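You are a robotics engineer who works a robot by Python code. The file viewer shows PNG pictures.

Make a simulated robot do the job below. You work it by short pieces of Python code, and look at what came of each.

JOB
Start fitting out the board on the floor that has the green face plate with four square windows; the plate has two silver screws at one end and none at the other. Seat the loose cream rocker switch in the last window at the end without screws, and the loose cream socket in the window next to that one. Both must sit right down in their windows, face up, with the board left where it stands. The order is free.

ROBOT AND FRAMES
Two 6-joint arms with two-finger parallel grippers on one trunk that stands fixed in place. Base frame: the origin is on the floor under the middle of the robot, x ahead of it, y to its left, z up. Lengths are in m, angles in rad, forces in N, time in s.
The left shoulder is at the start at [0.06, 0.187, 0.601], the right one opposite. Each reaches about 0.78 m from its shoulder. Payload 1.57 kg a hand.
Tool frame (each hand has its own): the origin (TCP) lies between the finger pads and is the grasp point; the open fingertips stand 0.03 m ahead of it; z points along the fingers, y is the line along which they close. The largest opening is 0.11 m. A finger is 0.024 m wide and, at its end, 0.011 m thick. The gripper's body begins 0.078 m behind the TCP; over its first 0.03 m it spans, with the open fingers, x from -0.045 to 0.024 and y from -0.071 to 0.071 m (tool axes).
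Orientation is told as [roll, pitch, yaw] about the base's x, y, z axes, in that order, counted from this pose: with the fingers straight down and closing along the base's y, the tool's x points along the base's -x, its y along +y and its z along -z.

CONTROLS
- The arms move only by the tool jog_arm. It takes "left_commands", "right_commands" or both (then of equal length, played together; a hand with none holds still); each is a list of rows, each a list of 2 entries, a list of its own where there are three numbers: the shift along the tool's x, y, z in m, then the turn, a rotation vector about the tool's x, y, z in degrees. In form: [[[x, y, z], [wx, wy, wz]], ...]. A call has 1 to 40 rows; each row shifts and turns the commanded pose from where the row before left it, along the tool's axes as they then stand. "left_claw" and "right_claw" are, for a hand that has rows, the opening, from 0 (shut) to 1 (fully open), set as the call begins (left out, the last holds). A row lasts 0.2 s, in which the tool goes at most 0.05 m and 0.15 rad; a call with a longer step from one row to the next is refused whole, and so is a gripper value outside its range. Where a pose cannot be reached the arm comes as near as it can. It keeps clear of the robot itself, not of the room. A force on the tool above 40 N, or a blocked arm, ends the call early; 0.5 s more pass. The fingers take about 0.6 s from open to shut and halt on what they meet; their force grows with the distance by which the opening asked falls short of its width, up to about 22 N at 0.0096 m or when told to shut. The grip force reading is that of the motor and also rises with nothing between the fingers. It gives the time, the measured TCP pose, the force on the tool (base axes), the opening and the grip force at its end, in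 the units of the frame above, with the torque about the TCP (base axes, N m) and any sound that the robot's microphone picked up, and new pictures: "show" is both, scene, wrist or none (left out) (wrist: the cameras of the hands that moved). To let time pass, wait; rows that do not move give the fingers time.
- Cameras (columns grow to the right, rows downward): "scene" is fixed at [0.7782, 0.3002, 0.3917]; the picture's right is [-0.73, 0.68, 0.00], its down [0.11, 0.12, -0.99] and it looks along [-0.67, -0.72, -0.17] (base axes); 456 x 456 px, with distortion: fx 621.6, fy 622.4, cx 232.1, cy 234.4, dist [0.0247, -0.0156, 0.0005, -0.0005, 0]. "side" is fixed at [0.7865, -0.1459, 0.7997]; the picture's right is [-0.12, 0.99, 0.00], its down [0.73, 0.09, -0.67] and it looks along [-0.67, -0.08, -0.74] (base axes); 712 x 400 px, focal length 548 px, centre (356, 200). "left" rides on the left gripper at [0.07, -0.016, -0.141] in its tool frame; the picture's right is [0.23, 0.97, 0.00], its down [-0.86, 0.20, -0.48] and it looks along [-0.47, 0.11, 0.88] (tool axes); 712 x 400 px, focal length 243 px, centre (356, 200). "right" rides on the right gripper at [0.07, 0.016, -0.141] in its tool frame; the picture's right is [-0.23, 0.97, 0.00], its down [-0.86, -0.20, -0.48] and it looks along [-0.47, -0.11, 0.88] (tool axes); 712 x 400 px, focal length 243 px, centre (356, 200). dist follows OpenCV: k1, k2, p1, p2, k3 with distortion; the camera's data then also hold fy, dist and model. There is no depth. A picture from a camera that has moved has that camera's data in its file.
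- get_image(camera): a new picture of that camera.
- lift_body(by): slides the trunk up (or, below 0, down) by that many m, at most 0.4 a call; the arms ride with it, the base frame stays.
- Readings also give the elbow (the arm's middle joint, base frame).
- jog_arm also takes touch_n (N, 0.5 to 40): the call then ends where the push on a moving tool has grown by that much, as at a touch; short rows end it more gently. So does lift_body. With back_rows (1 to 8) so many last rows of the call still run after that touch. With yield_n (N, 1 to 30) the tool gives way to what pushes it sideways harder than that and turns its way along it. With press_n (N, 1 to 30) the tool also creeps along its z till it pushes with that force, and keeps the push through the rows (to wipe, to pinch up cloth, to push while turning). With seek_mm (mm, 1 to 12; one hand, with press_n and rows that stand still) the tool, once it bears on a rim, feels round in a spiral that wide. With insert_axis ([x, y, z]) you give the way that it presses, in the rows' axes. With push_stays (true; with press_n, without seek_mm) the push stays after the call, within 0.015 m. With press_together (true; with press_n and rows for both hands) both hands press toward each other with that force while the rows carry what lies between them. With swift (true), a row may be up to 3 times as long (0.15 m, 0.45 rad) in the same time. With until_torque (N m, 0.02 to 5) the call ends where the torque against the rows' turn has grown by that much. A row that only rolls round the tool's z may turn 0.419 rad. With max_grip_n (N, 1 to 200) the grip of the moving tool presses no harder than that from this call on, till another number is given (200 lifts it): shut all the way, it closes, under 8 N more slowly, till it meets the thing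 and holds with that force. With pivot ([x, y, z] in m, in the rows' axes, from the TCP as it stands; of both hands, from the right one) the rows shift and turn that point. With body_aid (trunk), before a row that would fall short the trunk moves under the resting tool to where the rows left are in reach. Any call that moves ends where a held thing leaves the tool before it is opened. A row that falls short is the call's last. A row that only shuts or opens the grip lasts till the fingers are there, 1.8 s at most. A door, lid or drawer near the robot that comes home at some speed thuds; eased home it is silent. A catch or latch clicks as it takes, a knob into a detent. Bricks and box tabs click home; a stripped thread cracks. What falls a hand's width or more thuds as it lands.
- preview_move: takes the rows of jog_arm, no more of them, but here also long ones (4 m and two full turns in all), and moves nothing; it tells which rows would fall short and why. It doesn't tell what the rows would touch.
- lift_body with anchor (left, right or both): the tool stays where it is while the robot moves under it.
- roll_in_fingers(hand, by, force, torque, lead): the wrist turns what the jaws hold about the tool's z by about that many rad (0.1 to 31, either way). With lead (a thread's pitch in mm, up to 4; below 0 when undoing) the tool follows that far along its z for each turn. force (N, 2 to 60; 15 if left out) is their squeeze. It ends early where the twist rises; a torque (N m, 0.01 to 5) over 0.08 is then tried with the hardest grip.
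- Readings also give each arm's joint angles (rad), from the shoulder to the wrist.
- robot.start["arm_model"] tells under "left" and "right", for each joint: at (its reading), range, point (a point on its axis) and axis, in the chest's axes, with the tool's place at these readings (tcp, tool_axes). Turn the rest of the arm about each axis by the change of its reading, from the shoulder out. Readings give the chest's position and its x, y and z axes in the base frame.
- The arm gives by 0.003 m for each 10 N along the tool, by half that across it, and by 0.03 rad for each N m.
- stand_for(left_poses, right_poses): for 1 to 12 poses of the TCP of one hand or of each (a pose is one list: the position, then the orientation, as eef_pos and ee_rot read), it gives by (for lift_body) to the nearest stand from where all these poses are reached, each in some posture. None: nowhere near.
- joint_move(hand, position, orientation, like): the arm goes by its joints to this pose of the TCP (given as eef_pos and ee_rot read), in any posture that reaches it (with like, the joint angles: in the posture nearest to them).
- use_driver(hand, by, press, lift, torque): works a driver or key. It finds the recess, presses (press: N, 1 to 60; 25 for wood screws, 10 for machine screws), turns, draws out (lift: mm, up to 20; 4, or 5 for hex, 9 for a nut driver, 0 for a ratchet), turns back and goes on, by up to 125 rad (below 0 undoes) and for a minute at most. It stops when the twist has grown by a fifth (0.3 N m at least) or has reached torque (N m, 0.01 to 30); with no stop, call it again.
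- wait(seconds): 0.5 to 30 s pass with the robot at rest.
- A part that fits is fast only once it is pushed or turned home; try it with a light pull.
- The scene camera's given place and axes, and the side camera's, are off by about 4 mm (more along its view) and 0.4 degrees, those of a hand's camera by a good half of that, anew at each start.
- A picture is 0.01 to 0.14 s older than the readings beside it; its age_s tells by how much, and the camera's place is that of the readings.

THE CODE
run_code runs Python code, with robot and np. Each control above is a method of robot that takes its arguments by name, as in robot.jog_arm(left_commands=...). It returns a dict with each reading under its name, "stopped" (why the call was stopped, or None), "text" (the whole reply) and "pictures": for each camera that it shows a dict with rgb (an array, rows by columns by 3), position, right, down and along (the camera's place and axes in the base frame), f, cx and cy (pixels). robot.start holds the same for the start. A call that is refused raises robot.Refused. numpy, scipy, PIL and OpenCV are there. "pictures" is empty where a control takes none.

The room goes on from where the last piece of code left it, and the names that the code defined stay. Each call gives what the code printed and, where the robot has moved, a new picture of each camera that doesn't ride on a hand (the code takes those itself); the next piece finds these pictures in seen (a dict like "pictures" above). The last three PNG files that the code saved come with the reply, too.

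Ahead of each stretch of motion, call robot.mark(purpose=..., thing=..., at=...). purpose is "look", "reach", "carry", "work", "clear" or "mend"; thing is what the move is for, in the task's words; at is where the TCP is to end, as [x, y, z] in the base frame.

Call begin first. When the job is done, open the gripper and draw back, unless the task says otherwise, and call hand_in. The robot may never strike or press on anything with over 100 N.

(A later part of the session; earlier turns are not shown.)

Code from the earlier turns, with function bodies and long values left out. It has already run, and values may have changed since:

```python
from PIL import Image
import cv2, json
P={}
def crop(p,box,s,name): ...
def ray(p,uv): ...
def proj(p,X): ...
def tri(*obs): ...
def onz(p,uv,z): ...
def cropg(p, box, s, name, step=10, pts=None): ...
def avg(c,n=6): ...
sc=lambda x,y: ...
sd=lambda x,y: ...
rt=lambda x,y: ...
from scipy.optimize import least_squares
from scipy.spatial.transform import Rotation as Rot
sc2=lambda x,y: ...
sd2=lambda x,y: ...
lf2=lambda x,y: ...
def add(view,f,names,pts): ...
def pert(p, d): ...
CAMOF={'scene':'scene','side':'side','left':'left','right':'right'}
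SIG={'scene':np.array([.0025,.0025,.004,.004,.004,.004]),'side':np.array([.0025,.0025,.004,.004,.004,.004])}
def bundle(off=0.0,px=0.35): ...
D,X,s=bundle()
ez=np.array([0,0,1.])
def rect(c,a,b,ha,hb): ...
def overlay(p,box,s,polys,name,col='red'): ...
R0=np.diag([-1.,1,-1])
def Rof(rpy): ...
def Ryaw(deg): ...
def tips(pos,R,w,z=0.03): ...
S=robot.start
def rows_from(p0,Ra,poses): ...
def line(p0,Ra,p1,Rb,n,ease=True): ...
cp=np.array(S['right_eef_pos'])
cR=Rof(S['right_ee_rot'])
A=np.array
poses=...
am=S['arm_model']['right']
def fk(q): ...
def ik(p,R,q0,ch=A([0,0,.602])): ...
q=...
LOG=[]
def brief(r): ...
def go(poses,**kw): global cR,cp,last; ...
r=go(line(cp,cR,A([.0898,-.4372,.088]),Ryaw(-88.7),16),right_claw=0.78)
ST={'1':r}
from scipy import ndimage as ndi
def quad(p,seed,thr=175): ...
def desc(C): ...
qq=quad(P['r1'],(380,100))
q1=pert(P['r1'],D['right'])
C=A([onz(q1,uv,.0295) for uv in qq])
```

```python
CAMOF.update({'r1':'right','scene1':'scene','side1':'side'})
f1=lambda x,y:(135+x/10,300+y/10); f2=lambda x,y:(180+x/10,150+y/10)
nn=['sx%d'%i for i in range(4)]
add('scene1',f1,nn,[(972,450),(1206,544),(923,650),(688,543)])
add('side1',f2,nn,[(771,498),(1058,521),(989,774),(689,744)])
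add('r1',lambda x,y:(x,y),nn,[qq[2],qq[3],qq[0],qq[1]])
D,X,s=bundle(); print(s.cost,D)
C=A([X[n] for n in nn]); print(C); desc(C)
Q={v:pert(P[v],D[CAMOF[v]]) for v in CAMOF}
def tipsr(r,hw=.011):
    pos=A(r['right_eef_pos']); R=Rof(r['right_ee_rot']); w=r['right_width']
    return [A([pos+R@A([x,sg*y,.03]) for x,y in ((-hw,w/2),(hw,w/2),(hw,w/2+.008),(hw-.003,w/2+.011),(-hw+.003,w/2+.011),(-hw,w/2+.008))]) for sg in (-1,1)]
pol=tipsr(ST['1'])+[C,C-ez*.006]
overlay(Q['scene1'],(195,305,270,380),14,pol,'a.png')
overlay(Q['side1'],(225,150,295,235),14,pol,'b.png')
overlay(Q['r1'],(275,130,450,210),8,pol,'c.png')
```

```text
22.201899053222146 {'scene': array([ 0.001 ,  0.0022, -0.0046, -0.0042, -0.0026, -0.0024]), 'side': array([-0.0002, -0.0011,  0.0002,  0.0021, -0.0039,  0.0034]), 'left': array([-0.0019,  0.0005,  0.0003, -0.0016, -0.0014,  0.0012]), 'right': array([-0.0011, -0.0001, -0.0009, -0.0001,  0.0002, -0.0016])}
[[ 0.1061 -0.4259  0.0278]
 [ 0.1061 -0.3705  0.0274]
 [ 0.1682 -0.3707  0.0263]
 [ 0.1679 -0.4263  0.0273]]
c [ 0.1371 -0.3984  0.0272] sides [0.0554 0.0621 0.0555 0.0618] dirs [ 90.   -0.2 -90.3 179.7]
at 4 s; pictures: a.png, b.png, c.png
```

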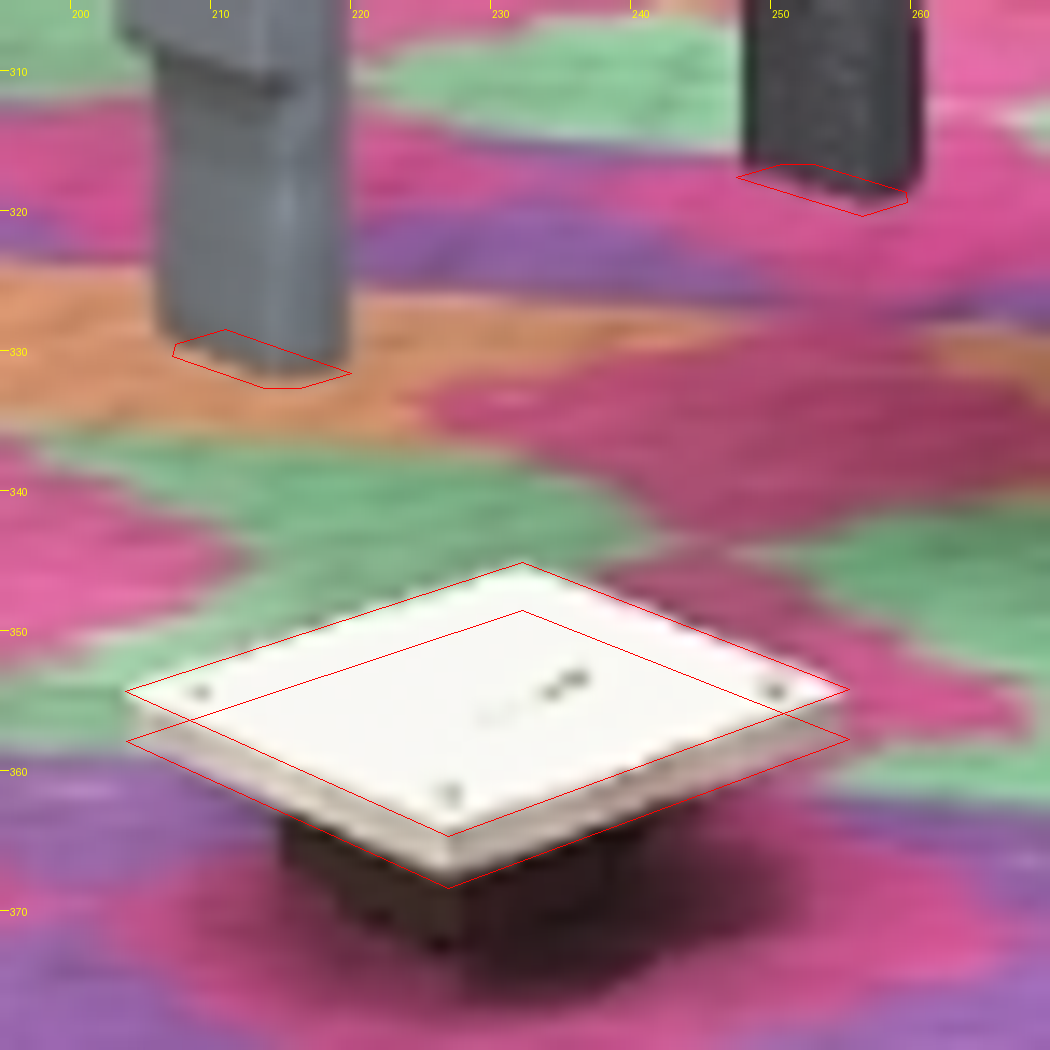

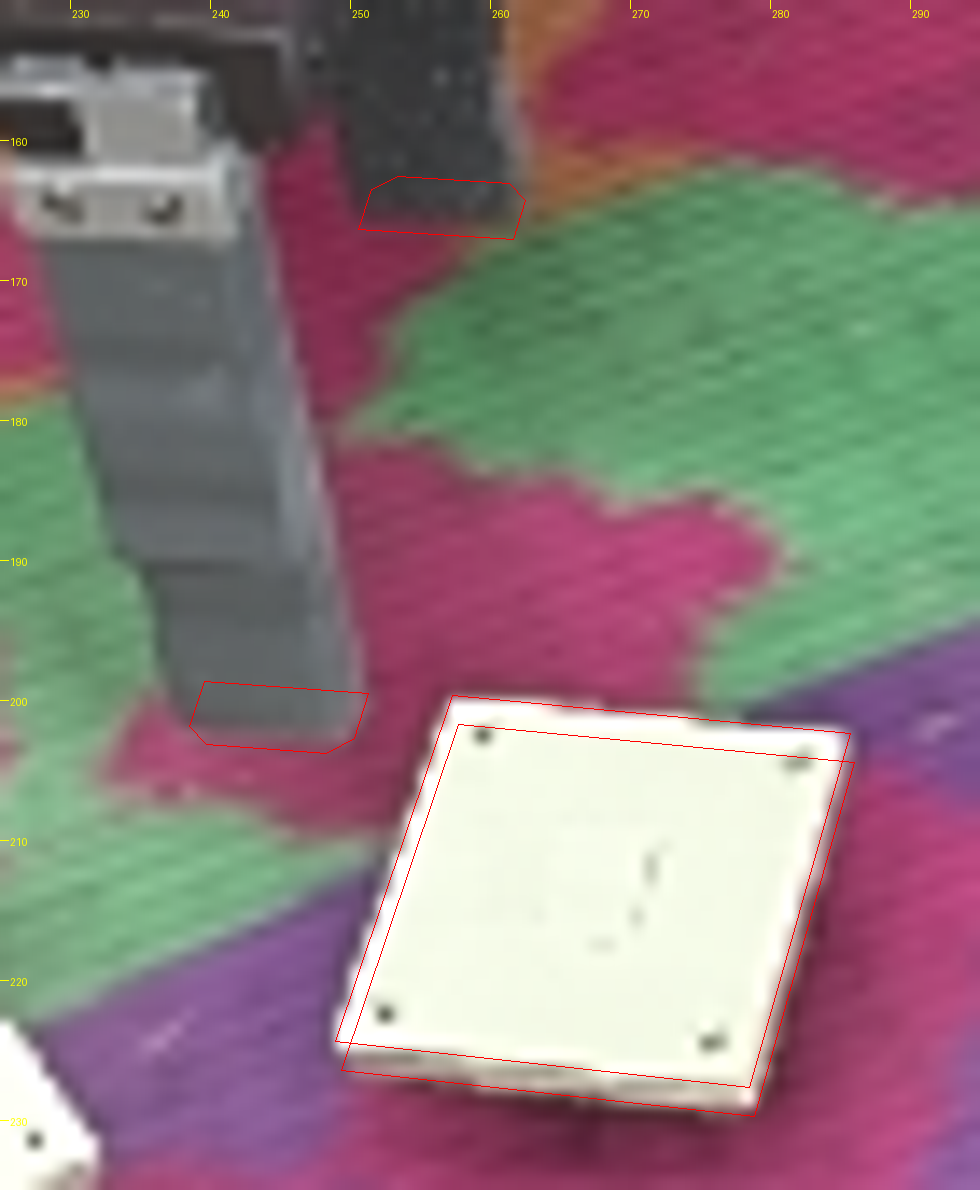

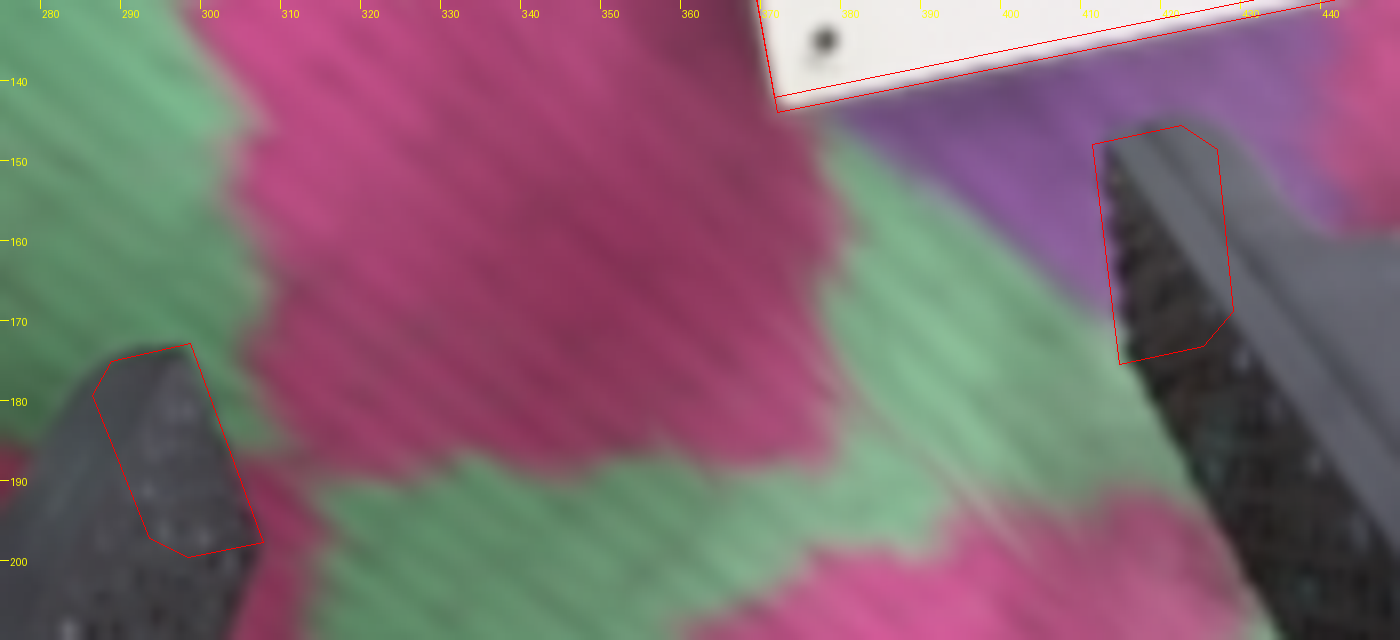

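```python
def bez(pts,Ra,Rb,n,rot_end=1.0):
    from math import comb
    pts=A(pts,float); k=len(pts)-1; rv=Rot.from_matrix(Ra.T@Rb).as_rotvec(); out=[]
    for i in range(1,n+1):
        u=i/n; t=u*u*(3-2*u); v=min(1,u/rot_end); v=v*v*(3-2*v)
        out.append((sum(comb(k,j)*t**j*(1-t)**(k-j)*pts[j] for j in range(k+1)),Ra@Rot.from_rotvec(rv*v).as_matrix()))
    return out
g=A([.1368,-.3980,.0515])
path=bez([cp,[g[0],g[1],.088],[g[0],g[1],.08],g],cR,Ryaw(-90.1),10,0.7)
for p_,_ in path: print(p_)
robot.mark(purpose='reach',thing='cream rocker switch',at=g.tolist())
r=go(path,right_claw=0.74)
def snap(k):
    for c,n in (('right','r'),('scene','scene'),('side','side')):
        P[n+k]=avg(c); CAMOF[n+k]=c; Q[n+k]=pert(P[n+k],D[c])
    ST[k]=last
snap('2')
pol=tipsr(ST['2'])+[C,C-ez*.0055]
a=overlay(Q['scene2'],(195,325,270,385),10,pol,None); b=cropg(Q['scene2'],(195,325,270,385),10,None)
def side_by(ims,name):
    im=Image.new('RGB',(sum(i.width for i in ims),max(i.height for i in ims))); x=0
    for i in ims: im.paste(i,(x,0)); x+=i.width
    im.save(name)
side_by([a,b],'a.png')
overlay(Q['r2'],(280,110,440,225),8,pol,'c.png')
```

```text
[ 0.0936 -0.434   0.088 ]
[ 0.103  -0.4262  0.0877]
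[ 0.1142 -0.4169  0.0868]
[ 0.124  -0.4087  0.0845]
[ 0.1309 -0.4029  0.0804]
[ 0.1348 -0.3997  0.0745]
[ 0.1363 -0.3984  0.0672]
[ 0.1367 -0.398   0.0597]
[ 0.1368 -0.398   0.0538]
[ 0.1368 -0.398   0.0515]
t 6.0 stop None pos [0.1362, -0.3997, 0.0522] rot [ -0.11  -0.17 -90.01] F [0.6, 0.8, 0.0] T [-0.01, 0.01, 0.02] w 0.0809 g 0.1 chest [0.0003, -0.0009, 0.6019]
{"right joints allow a turn about the tool's z of": [2.618, -3.316]}
at 6 s; pictures: scene, side, a.png, c.png
```

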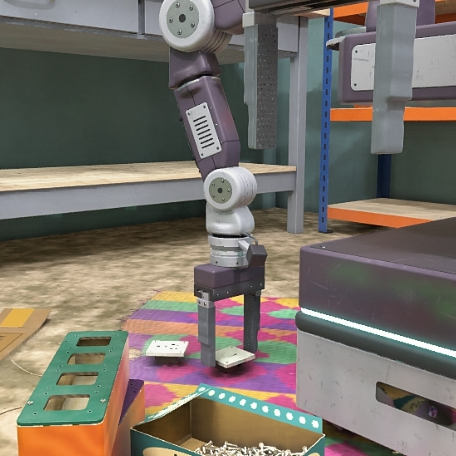

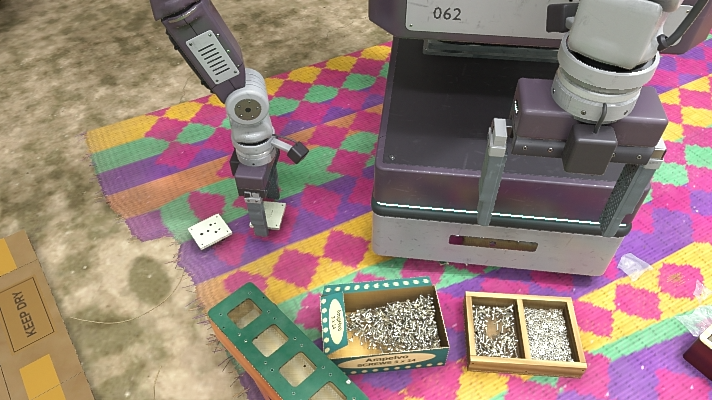

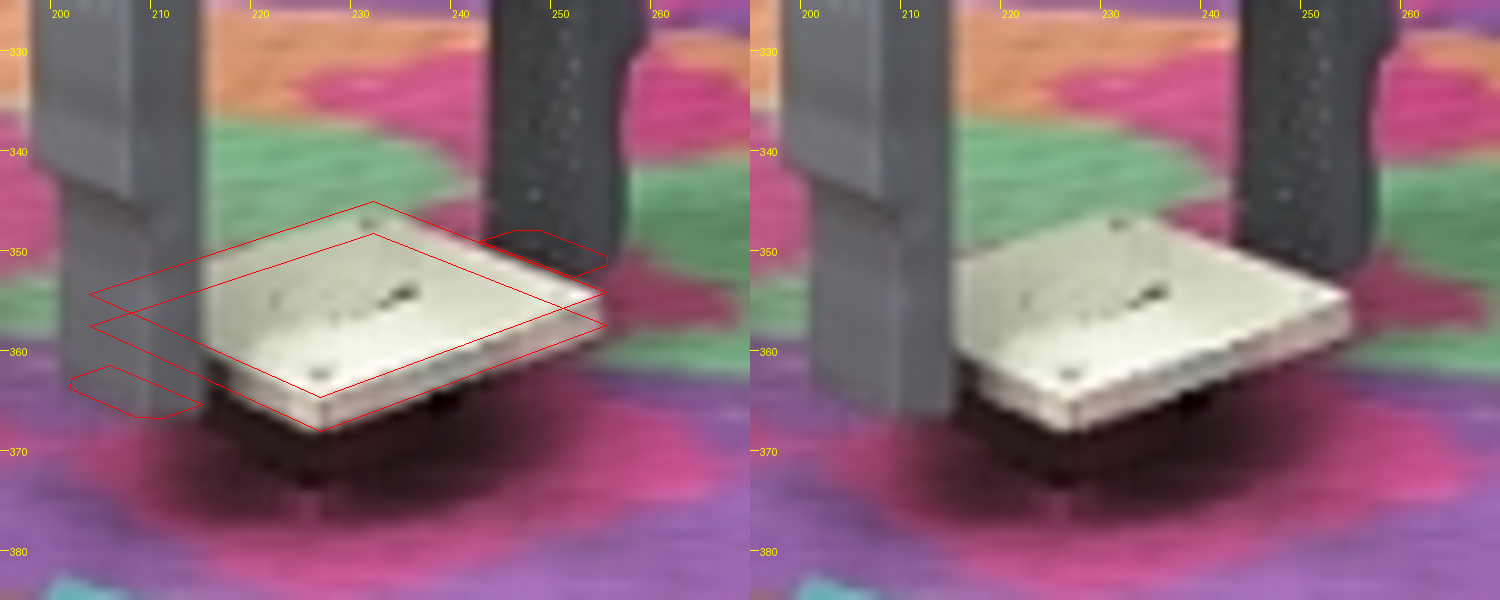

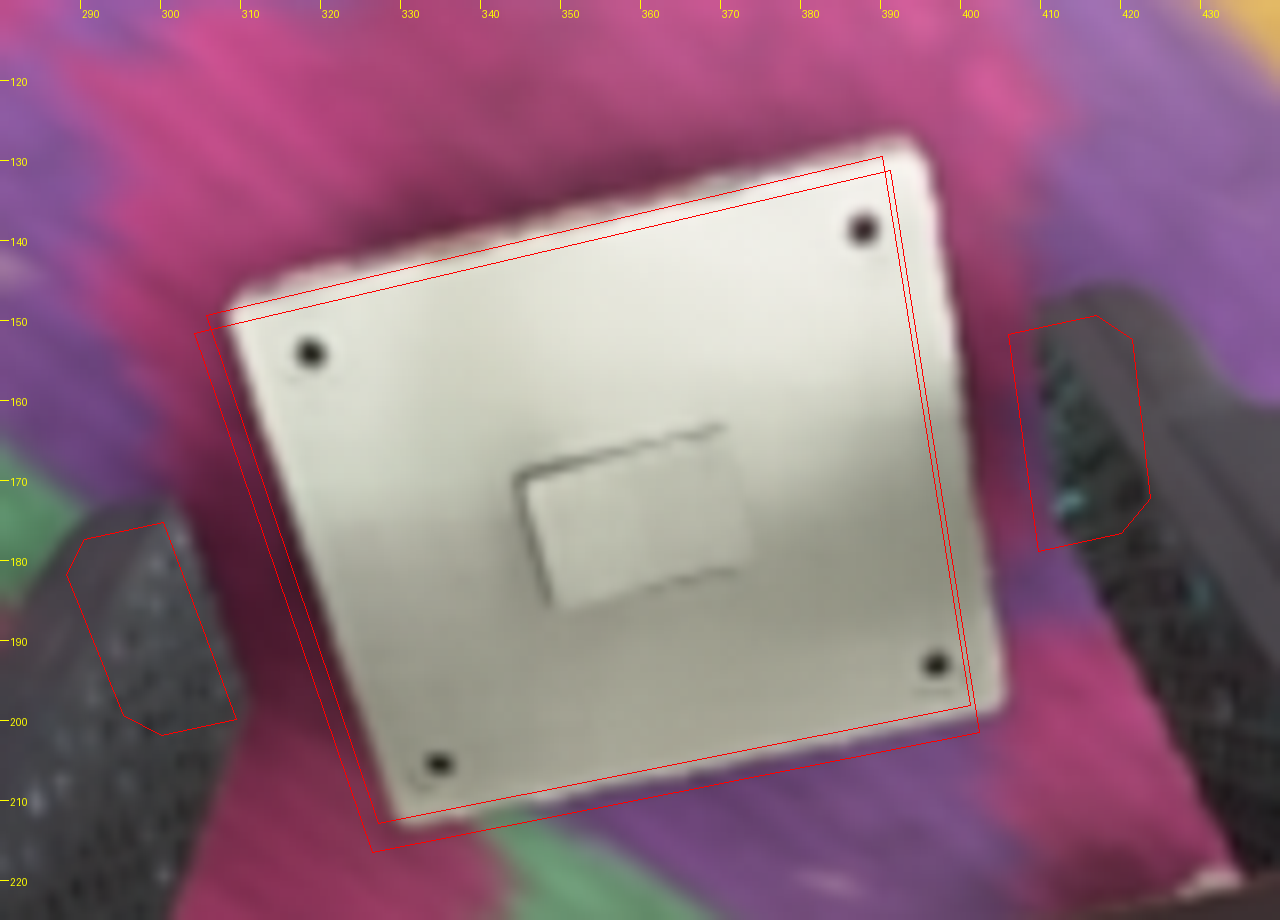

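```python
def cam_in_tool(p,r):
    pos=A(r['right_eef_pos']); R=Rof(r['right_ee_rot'])
    return R.T@(p['position']-pos), R.T@A([p['right'],p['down'],p['along']]).T
for p,r_ in ((P['right'],S),(P['r1'],ST['1']),(P['r2'],ST['2'])):
    t,M=cam_in_tool(p,r_); print(t,M.T.ravel())
r_=robot.get_image(camera='right'); print(r_['text']); print(r_.keys()); print({k:v for k,v in r_['pictures']['right'].items() if k!='rgb'})
print({k:v for k,v in P['r2'].items() if k!='rgb'})
for r_ in (S,ST['1'],ST['2']):
    a,b=fk(r_['right_joint angles']); Rc=A(r_['chest axes']).T
    print(Rc@a+A(r_['chest position']),np.degrees(Rot.from_matrix(Rc@b@R0).as_euler('xyz')),r_['right_eef_pos'])
```

```text
[ 0.069   0.0145 -0.1422] [-0.2264  0.9741 -0.     -0.8554 -0.1988 -0.4782 -0.4659 -0.1082  0.8782]
[ 0.0692  0.0168 -0.1416] [-0.2273  0.9738  0.0019 -0.8548 -0.1985 -0.4794 -0.4664 -0.1106  0.8776]
[ 0.071   0.0183 -0.1413] [-0.2294  0.9733 -0.0002 -0.8546 -0.2014 -0.4787 -0.466  -0.1096  0.878 ]
taken
dict_keys(['stopped', 'text', 'taken', 'pictures'])
{'position': array([ 0.1548, -0.3283,  0.1932]), 'right': array([ 0.9733, -0.2296, -0.0011]), 'down': array([-0.2006, -0.8531,  0.4817]), 'along': array([-0.1115, -0.4686, -0.8764]), 'f': 243.0, 'cx': 356.0, 'cy': 200.0, 'age_s': 0.049}
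{'position': array([ 0.1548, -0.3283,  0.1932]), 'right': array([ 0.9733, -0.2296, -0.0011]), 'down': array([-0.2006, -0.8531,  0.4817]), 'along': array([-0.1115, -0.4686, -0.8764]), 'f': 243.0, 'cx': 356.0, 'cy': 200.0, 'age_s': 0.049}
[ 0.0673 -0.539   0.329 ] [0.0173 0.0441 0.1095] [0.0667, -0.5379, 0.3311]
[ 0.0904 -0.439   0.0864] [ -0.0394   0.0668 -88.97  ] [0.0905, -0.4381, 0.0875]
[ 0.1373 -0.3987  0.0494] [ -0.0695  -0.1295 -89.9293] [0.1362, -0.3997, 0.0522]
at 6 s; pictures: none, as the robot has not moved
```

```python
Ms=[cam_in_tool(p,r_) for p,r_ in ((P['right'],S),(P['r1'],ST['1']),(P['r2'],ST['2']))]
Mm=Rot.from_matrix([m for _,m in Ms]).mean().as_matrix()
HC0={'position':A([.0699,.0162,-.1413]),'right':Mm[:,0],'down':Mm[:,1],'along':Mm[:,2],'f':243.,'cx':356.,'cy':200.}
ft=[(0.11,[(250+1078/6,120+143/6),(250+1090/6,120+312/6),(250+199/6,120+338/6),(250+264/6,120+488/6)]),
    (0.0858,[(275+1102/8,130+142/8),(275+1126/8,130+355/8),(275+189/8,130+343/8),(275+258/8,130+545/8)]),
    (0.0812,[(280+1034/8,110+303/8),(280+1060/8,110+520/8),(280+176/8,110+497/8),(280+250/8,110+697/8)])]
def res(x):
    q=pert(HC0,x[:6]); out=[]
    for w,uv in ft:
        pts=A([[x[6],w/2,.0295],[-x[6],w/2,.0295],[x[6],-w/2,.0295],[-x[6],-w/2,.0295]]); out.append(((proj(q,pts)-A(uv))/.5).ravel())
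    return np.concatenate(out+[x[:6]/SIG['right']])
s_=least_squares(res,np.r_[np.zeros(6),.011],x_scale=.001); print(s_.x,s_.fun.round(1))
HC=pert(HC0,s_.x[:6])
def blob(p,uv,r=3,dark=True):
    g=p['rgb'].astype(float).mean(2); u,v=uv
    for it in range(3):
        iu,iv=int(u),int(v); w=g[iv-r:iv+r+1,iu-r:iu+r+1]
        bg=np.median(np.r_[w[0],w[-1],w[:,0],w[:,-1]]); m=(bg-w) if dark else (w-bg); m=np.clip(m-.25*m.max(),0,None)
        yy,xx=np.mgrid[iv-r:iv+r+1,iu-r:iu+r+1]; u,v=(m*xx).sum()/m.sum()+.5,(m*yy).sum()/m.sum()+.5
    return A([u,v])
h2=A([blob(P['r2'],(280+x/8,110+y/8)) for x,y in ((311,353),(863,229),(936,664),(439,764))]); print(h2)
for z in (.023,.025,.027): desc(A([onz(HC,uv,z) for uv in h2]))
h1=A([blob(P['r1'],(345+x/9,40+y/9)) for x,y in ((215,342),(820,203),(842,743),(298,855))])
for z in (.023,.025,.027): desc(A([onz(HC,uv,z+.0365) for uv in h1]))
```

```text
[-0.0008  0.0008  0.0007 -0.0004 -0.0001  0.0008  0.0109] [-0.5 -0.4  0.6 -0.9  0.9  0.  -0.8 -1.  -0.7 -0.6  0.2  1.2  0.1  0.2
  1.4 -0.7 -0.1  0.6  0.6  1.2 -0.8  0.4 -1.1  0.1 -0.5  0.5  0.3 -0.1
 -0.   0.3]
[[318.8922 154.2333]
 [387.9937 138.7687]
 [397.0916 193.1131]
 [334.959  205.534 ]]
c [0.0019 0.002  0.023 ] sides [0.0487 0.0423 0.0487 0.0424] dirs [  90.4 -179.8  -89.7    0.2]
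c [0.001  0.0019 0.025 ] sides [0.0493 0.0428 0.0493 0.0429] dirs [  90.4 -179.8  -89.7    0.2]
c [0.0002 0.0017 0.027 ] sides [0.0499 0.0433 0.0499 0.0434] dirs [  90.4 -179.8  -89.7    0.2]
c [0.0381 0.0467 0.0595] sides [0.049  0.0427 0.049  0.0427] dirs [  91.6 -178.5  -88.4    1.5]
c [0.0377 0.047  0.0615] sides [0.0495 0.0431 0.0495 0.0432] dirs [  91.6 -178.5  -88.4    1.5]
c [0.0374 0.0473 0.0635] sides [0.05   0.0435 0.0499 0.0436] dirs [  91.6 -178.5  -88.4    1.5]
at 6 s; pictures: none, as the robot has not moved
```

```python
g2=cp+cR@A([.0005,.0015,.0002])
r=go(line(cp,cR,g2,cR,2)+[(g2,cR)]*3,right_claw=0.0)
snap('3')
def toolpol(w):
    return tipsr({'right_eef_pos':[0,0,0],'right_ee_rot':Rot.from_matrix(R0).as_euler('xyz'),'right_width':w})
def hc(k): q=dict(HC); q['rgb']=P['r'+k]['rgb']; return q
h3=A([blob(P['r3'],uv,4) for uv in h2+[-2,1]])
for z in (.025,.027): desc(A([onz(HC,uv,z) for uv in h3]))
overlay(hc('3'),(280,110,440,225),8,toolpol(r['right_width']),'c.png')
cropg(Q['scene3'],(195,325,270,385),14,'a.png')
```

```text
t 7.4 stop None pos [0.1387, -0.3998, 0.0515] rot [ -0.11  -0.06 -90.13] F [1.0, -0.6, -0.6] T [0.02, 0.03, -0.03] w 0.061 g 22.0 chest [0.0003, -0.0009, 0.6019]
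{'left_mean force': [0.13, -0.02, 0.04], 'right_mean force': [-0.13, -0.37, -0.2], "right joints allow a turn about the tool's z of": [2.618, -3.316]}
c [ 0.0009 -0.0001  0.025 ] sides [0.0495 0.043  0.0496 0.0432] dirs [  89.9 -179.9  -90.3    0.2]
c [ 0.0001 -0.0003  0.027 ] sides [0.0501 0.0435 0.0502 0.0437] dirs [  89.9 -179.9  -90.3    0.2]
at 7 s; pictures: scene, side, c.png, a.png
```

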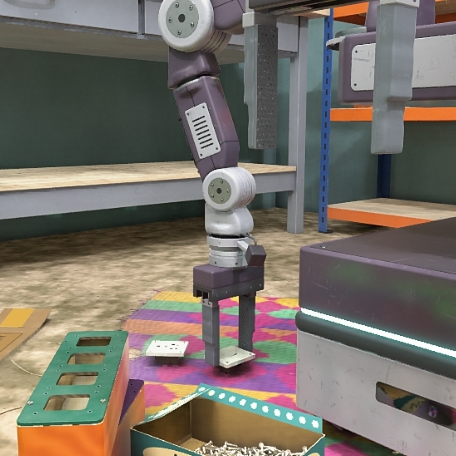

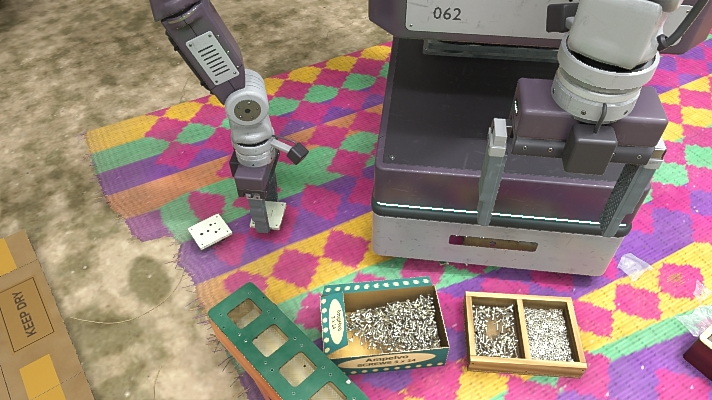

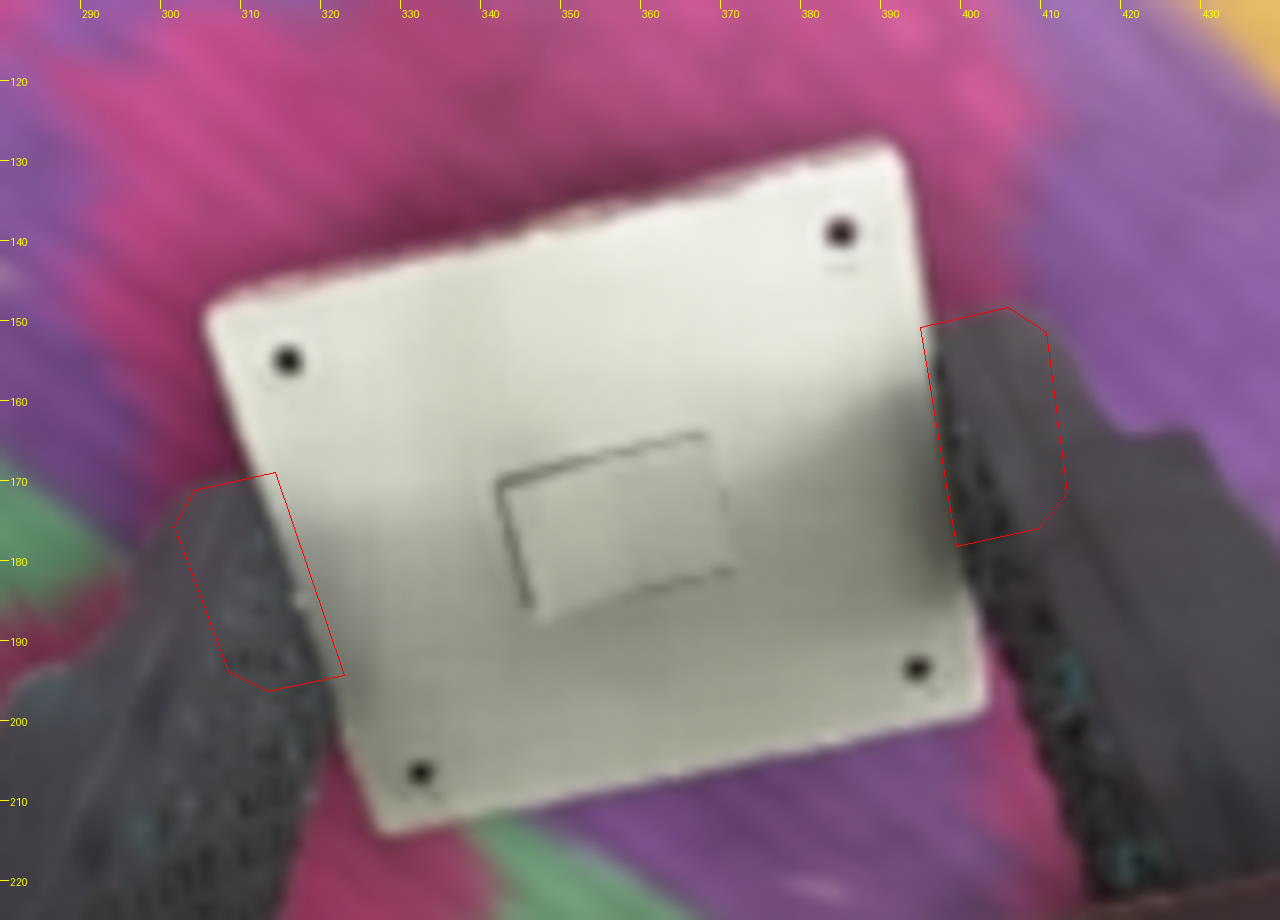

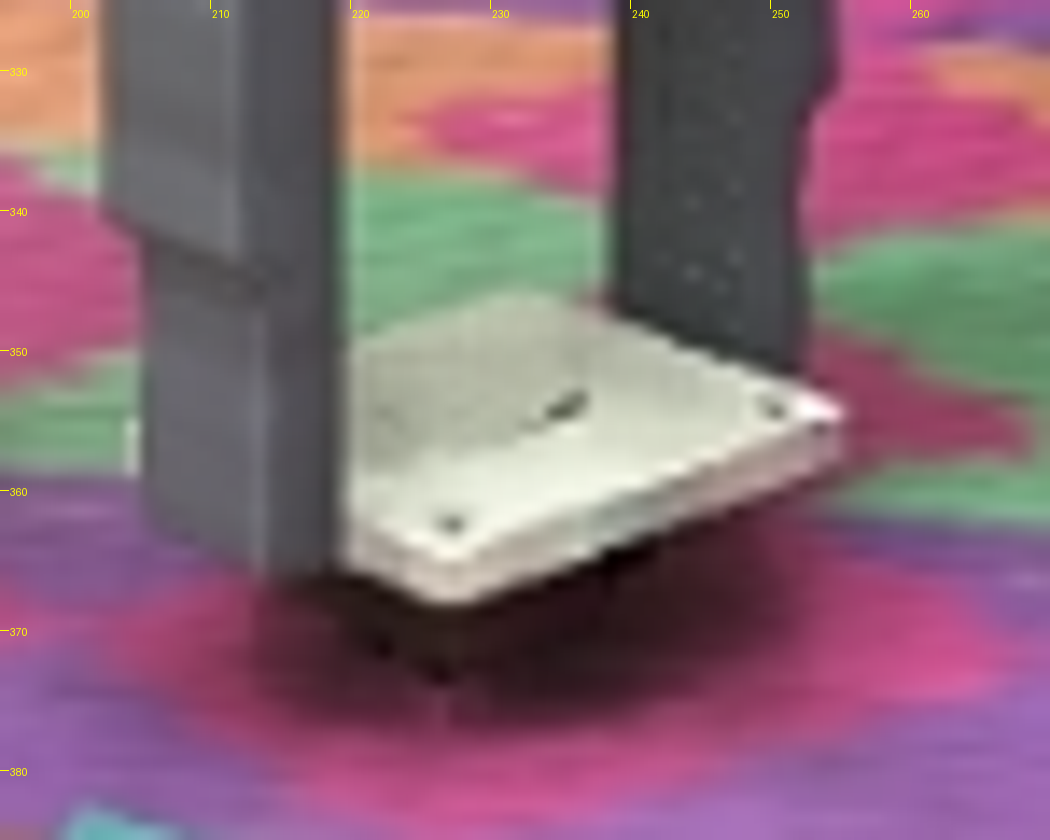

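```python
W=[np.mean([X[k+str(2*w+j)] for k in 'RL' for j in (0,1)],0) for w in range(4)]
ax=(X['R7']+X['L7']+X['R6']+X['L6']-X['R0']-X['L0']-X['R1']-X['L1']); thb=np.degrees(np.arctan2(ax[1],ax[0])); print(W,thb)
hv=A([W[0][0],W[0][1],.188])
path=bez([cp,[cp[0],cp[1],.17],[cp[0]+.05,cp[1],.24],[hv[0],hv[1],.25],hv],cR,Ryaw(thb-180),18,0.9)
print(A([p_ for p_,_ in path]))
robot.mark(purpose='carry',thing='cream rocker switch',at=[float(W[0][0]),float(W[0][1]),0.156])
r=go(path)
snap('4')
Image.fromarray(P['r4']['rgb']).resize((1424,800),Image.BICUBIC).save('b.png')
cropg(hc('4'),(270,0,430,225),6,'c.png')
cropg(Q['scene4'],(45,280,145,380),10,'a.png')
```

```text
[array([ 0.4054, -0.3551,  0.1255]), array([ 0.4416, -0.3099,  0.1258]), array([ 0.4778, -0.2648,  0.1262]), array([ 0.5138, -0.2199,  0.126 ])] 51.2835113371652
[[ 0.1383 -0.3975  0.0555]
 [ 0.1387 -0.3975  0.0672]
 [ 0.1401 -0.3974  0.0848]
 [ 0.1439 -0.3972  0.1065]
 [ 0.1515 -0.3965  0.1302]
 [ 0.1644 -0.3951  0.154 ]
 [ 0.1836 -0.3927  0.1761]
 [ 0.2093 -0.3891  0.1952]
 [ 0.2405 -0.3843  0.21  ]
 [ 0.2752 -0.3786  0.2198]
 [ 0.3102 -0.3726  0.2244]
 [ 0.3423 -0.3669  0.2241]
 [ 0.3687 -0.3621  0.2197]
 [ 0.3876 -0.3585  0.2125]
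 [ 0.3988 -0.3564  0.204 ]
 [ 0.4039 -0.3554  0.196 ]
 [ 0.4053 -0.3551  0.1902]
 [ 0.4054 -0.3551  0.188 ]]
t 11.5 stop None pos [0.406, -0.3549, 0.1892] rot [   0.11    0.17 -128.46] F [0.2, -0.2, -0.4] T [0.02, 0.0, 0.02] w 0.061 g 21.6 chest [0.0006, -0.0008, 0.6019]
{"right joints allow a turn about the tool's z of": [1.222, -4.712]}
at 12 s; pictures: scene, side, b.png, c.png, a.png
```

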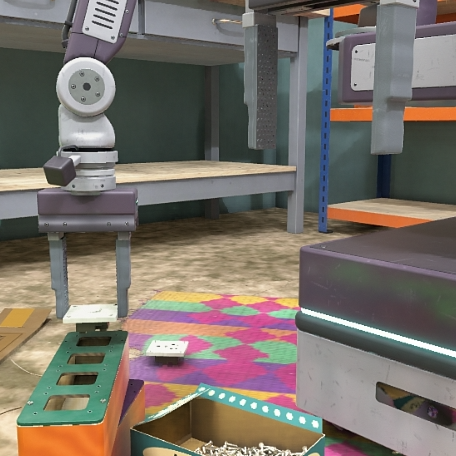

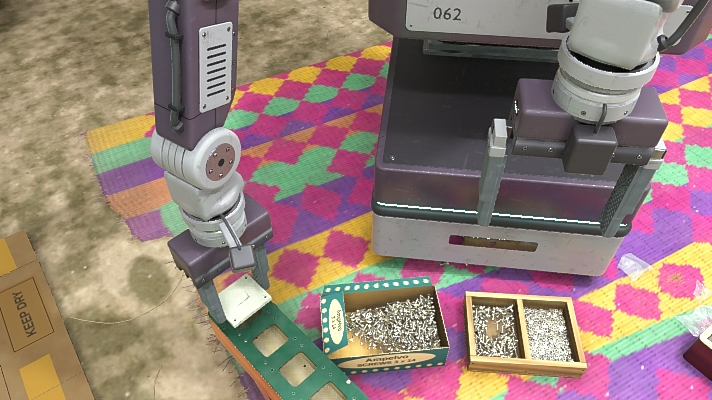

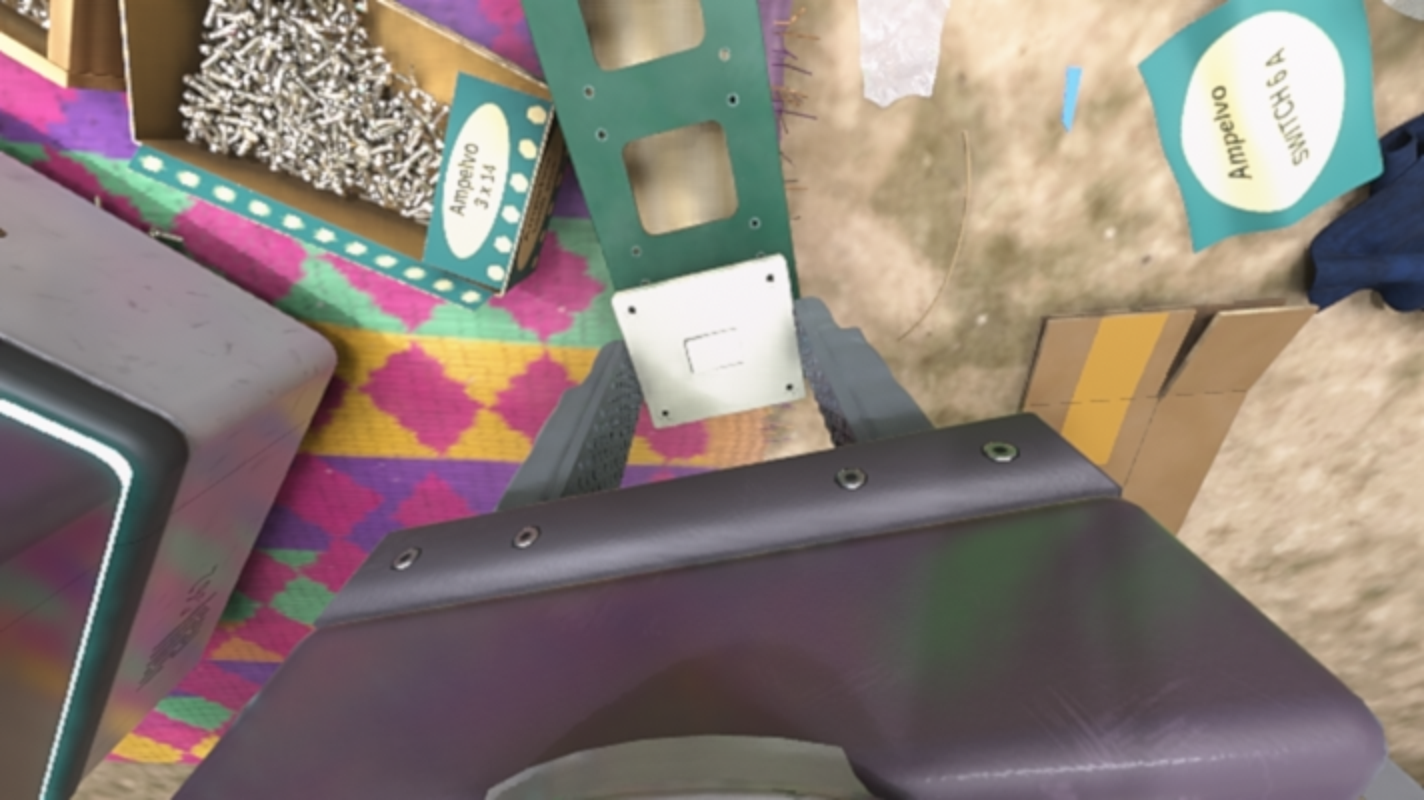

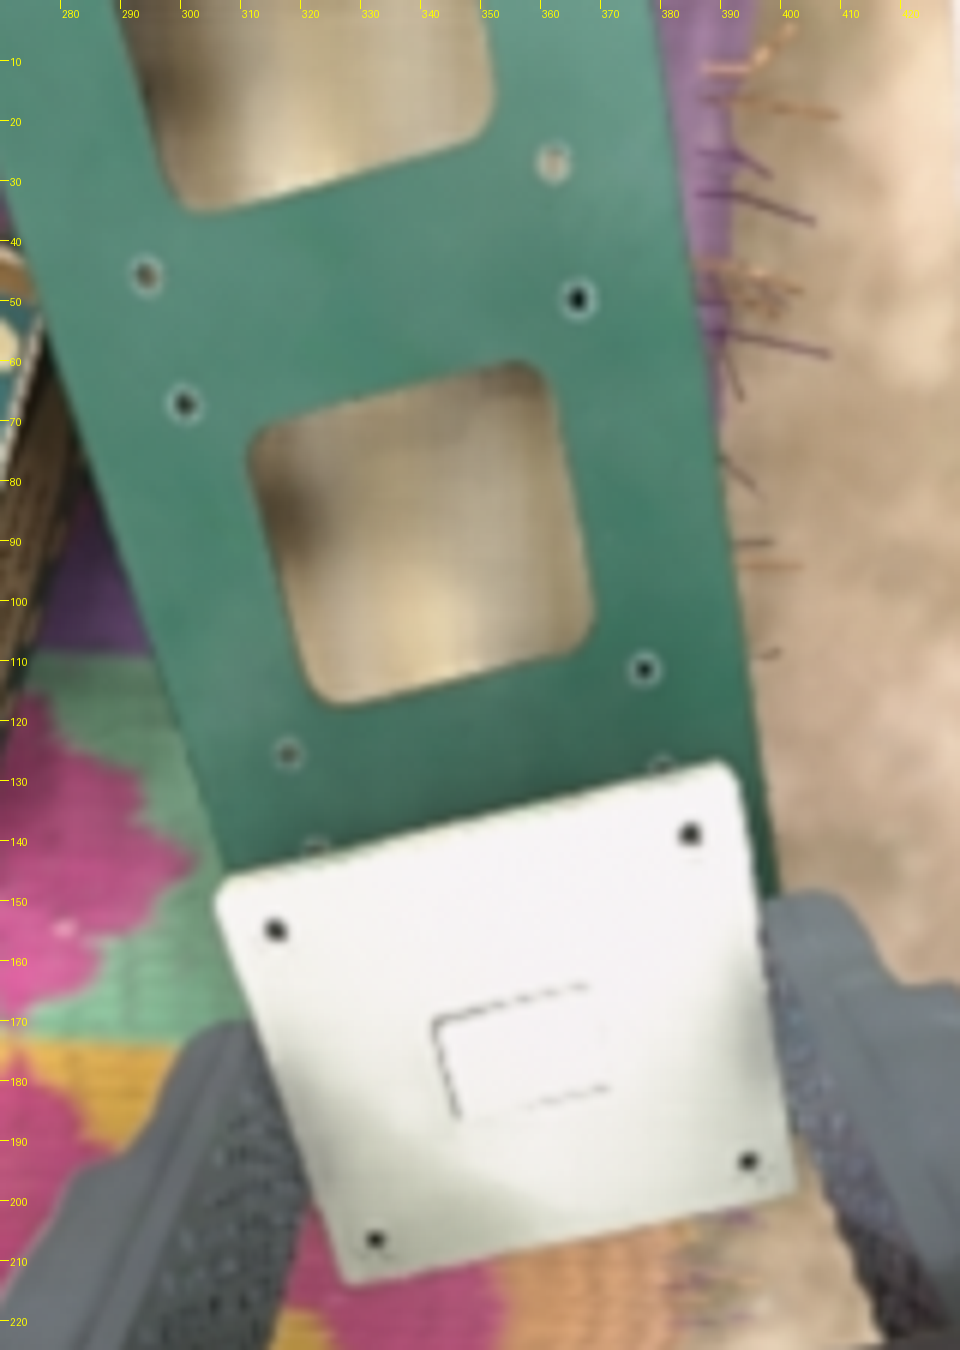

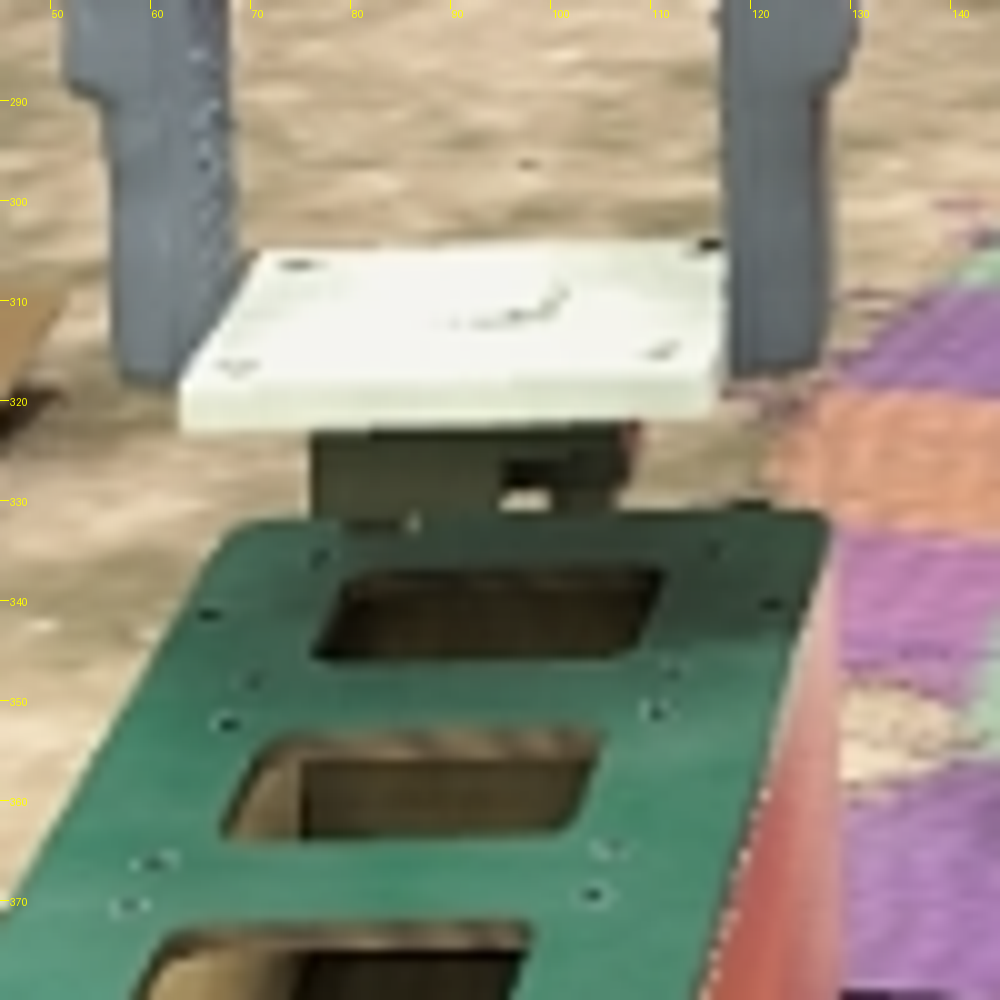

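```python
f4=lambda x,y:(270+x/6,y/6)
hol={'R2':f4(288,754),'L2':f4(644,669),'R3':f4(185,404),'L3':f4(578,299),'R4':f4(146,275),'L4':f4(553,162)}
h4=A([blob(P['r4'],uv,3) for uv in h3]); print(h4-h3)
desc(A([onz(HC,uv,.0265) for uv in h4]))
for z in (.061,.063,.065):
    T={k:onz(HC,uv,z) for k,uv in hol.items()}
    c1=np.mean([T[k] for k in ('R2','L2','R3','L3')],0); pv=(T['R4']+T['L4']-T['R2']-T['L2'])/2
    print(z,'w1',c1,'pitch',pv,'w0',c1-pv); desc(A([T[k] for k in ('R3','L3','L2','R2')]))
# window 1 edges
for nm,q in (('top',(400,385)),('bot',(470,680)),('l',(275,570)),('r',(572,495))): print(nm,onz(HC,f4(*q),.063))
# cross-check in the fixed cameras: part model at the commanded pose
def partpol(pos,R,c=(0.0003,-.0002)):
    o=pos+R@A([c[0],c[1],0]); a,b,z=R.T
    return [rect(o+z*.0245,a,b,.0277,.031),rect(o+z*.030,a,b,.0277,.031),rect(o+z*.050,a,b,.0165,.018)]
th=np.radians(thb); ea=A([np.cos(th),np.sin(th),0]); eb=np.cross(ez,ea)
pol=partpol(cp,cR)+[rect(w,ea,eb,.0175,.019) for w in W[:2]]
overlay(Q['scene4'],(45,290,145,370),12,pol,'a.png')
overlay(Q['side4'],(200,265,300,365),11,pol,'b.png')
```

```text
[[-0.0096 -0.0527]
 [-0.0617 -0.0426]
 [ 0.0832  0.0313]
 [ 0.0204  0.0552]]
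c [ 0.0003 -0.0003  0.0265] sides [0.05   0.0434 0.0501 0.0437] dirs [  89.9 -180.   -90.3    0.2]
0.061 w1 [0.0568 0.0002 0.061 ] pitch [ 0.0562  0.0003 -0.    ] w0 [ 0.0006 -0.0001  0.061 ]
c [0.0568 0.0002 0.061 ] sides [0.0488 0.0426 0.0489 0.0426] dirs [  90.3 -179.7  -89.7    0.4]
0.063 w1 [0.0567 0.     0.063 ] pitch [0.0568 0.0003 0.    ] w0 [-0.0001 -0.0002  0.063 ]
c [0.0567 0.     0.063 ] sides [0.0493 0.043  0.0494 0.043 ] dirs [  90.3 -179.7  -89.7    0.4]
0.065 w1 [ 0.0566 -0.0001  0.065 ] pitch [0.0574 0.0003 0.    ] w0 [-0.0008 -0.0004  0.065 ]
c [ 0.0566 -0.0001  0.065 ] sides [0.0498 0.0434 0.0499 0.0435] dirs [  90.3 -179.7  -89.7    0.4]
top [0.0743 0.0018 0.063 ]
bot [0.039  0.0017 0.063 ]
l [ 0.0579 -0.0195  0.063 ]
r [0.0577 0.0197 0.063 ]
at 12 s; pictures: a.png, b.png
```

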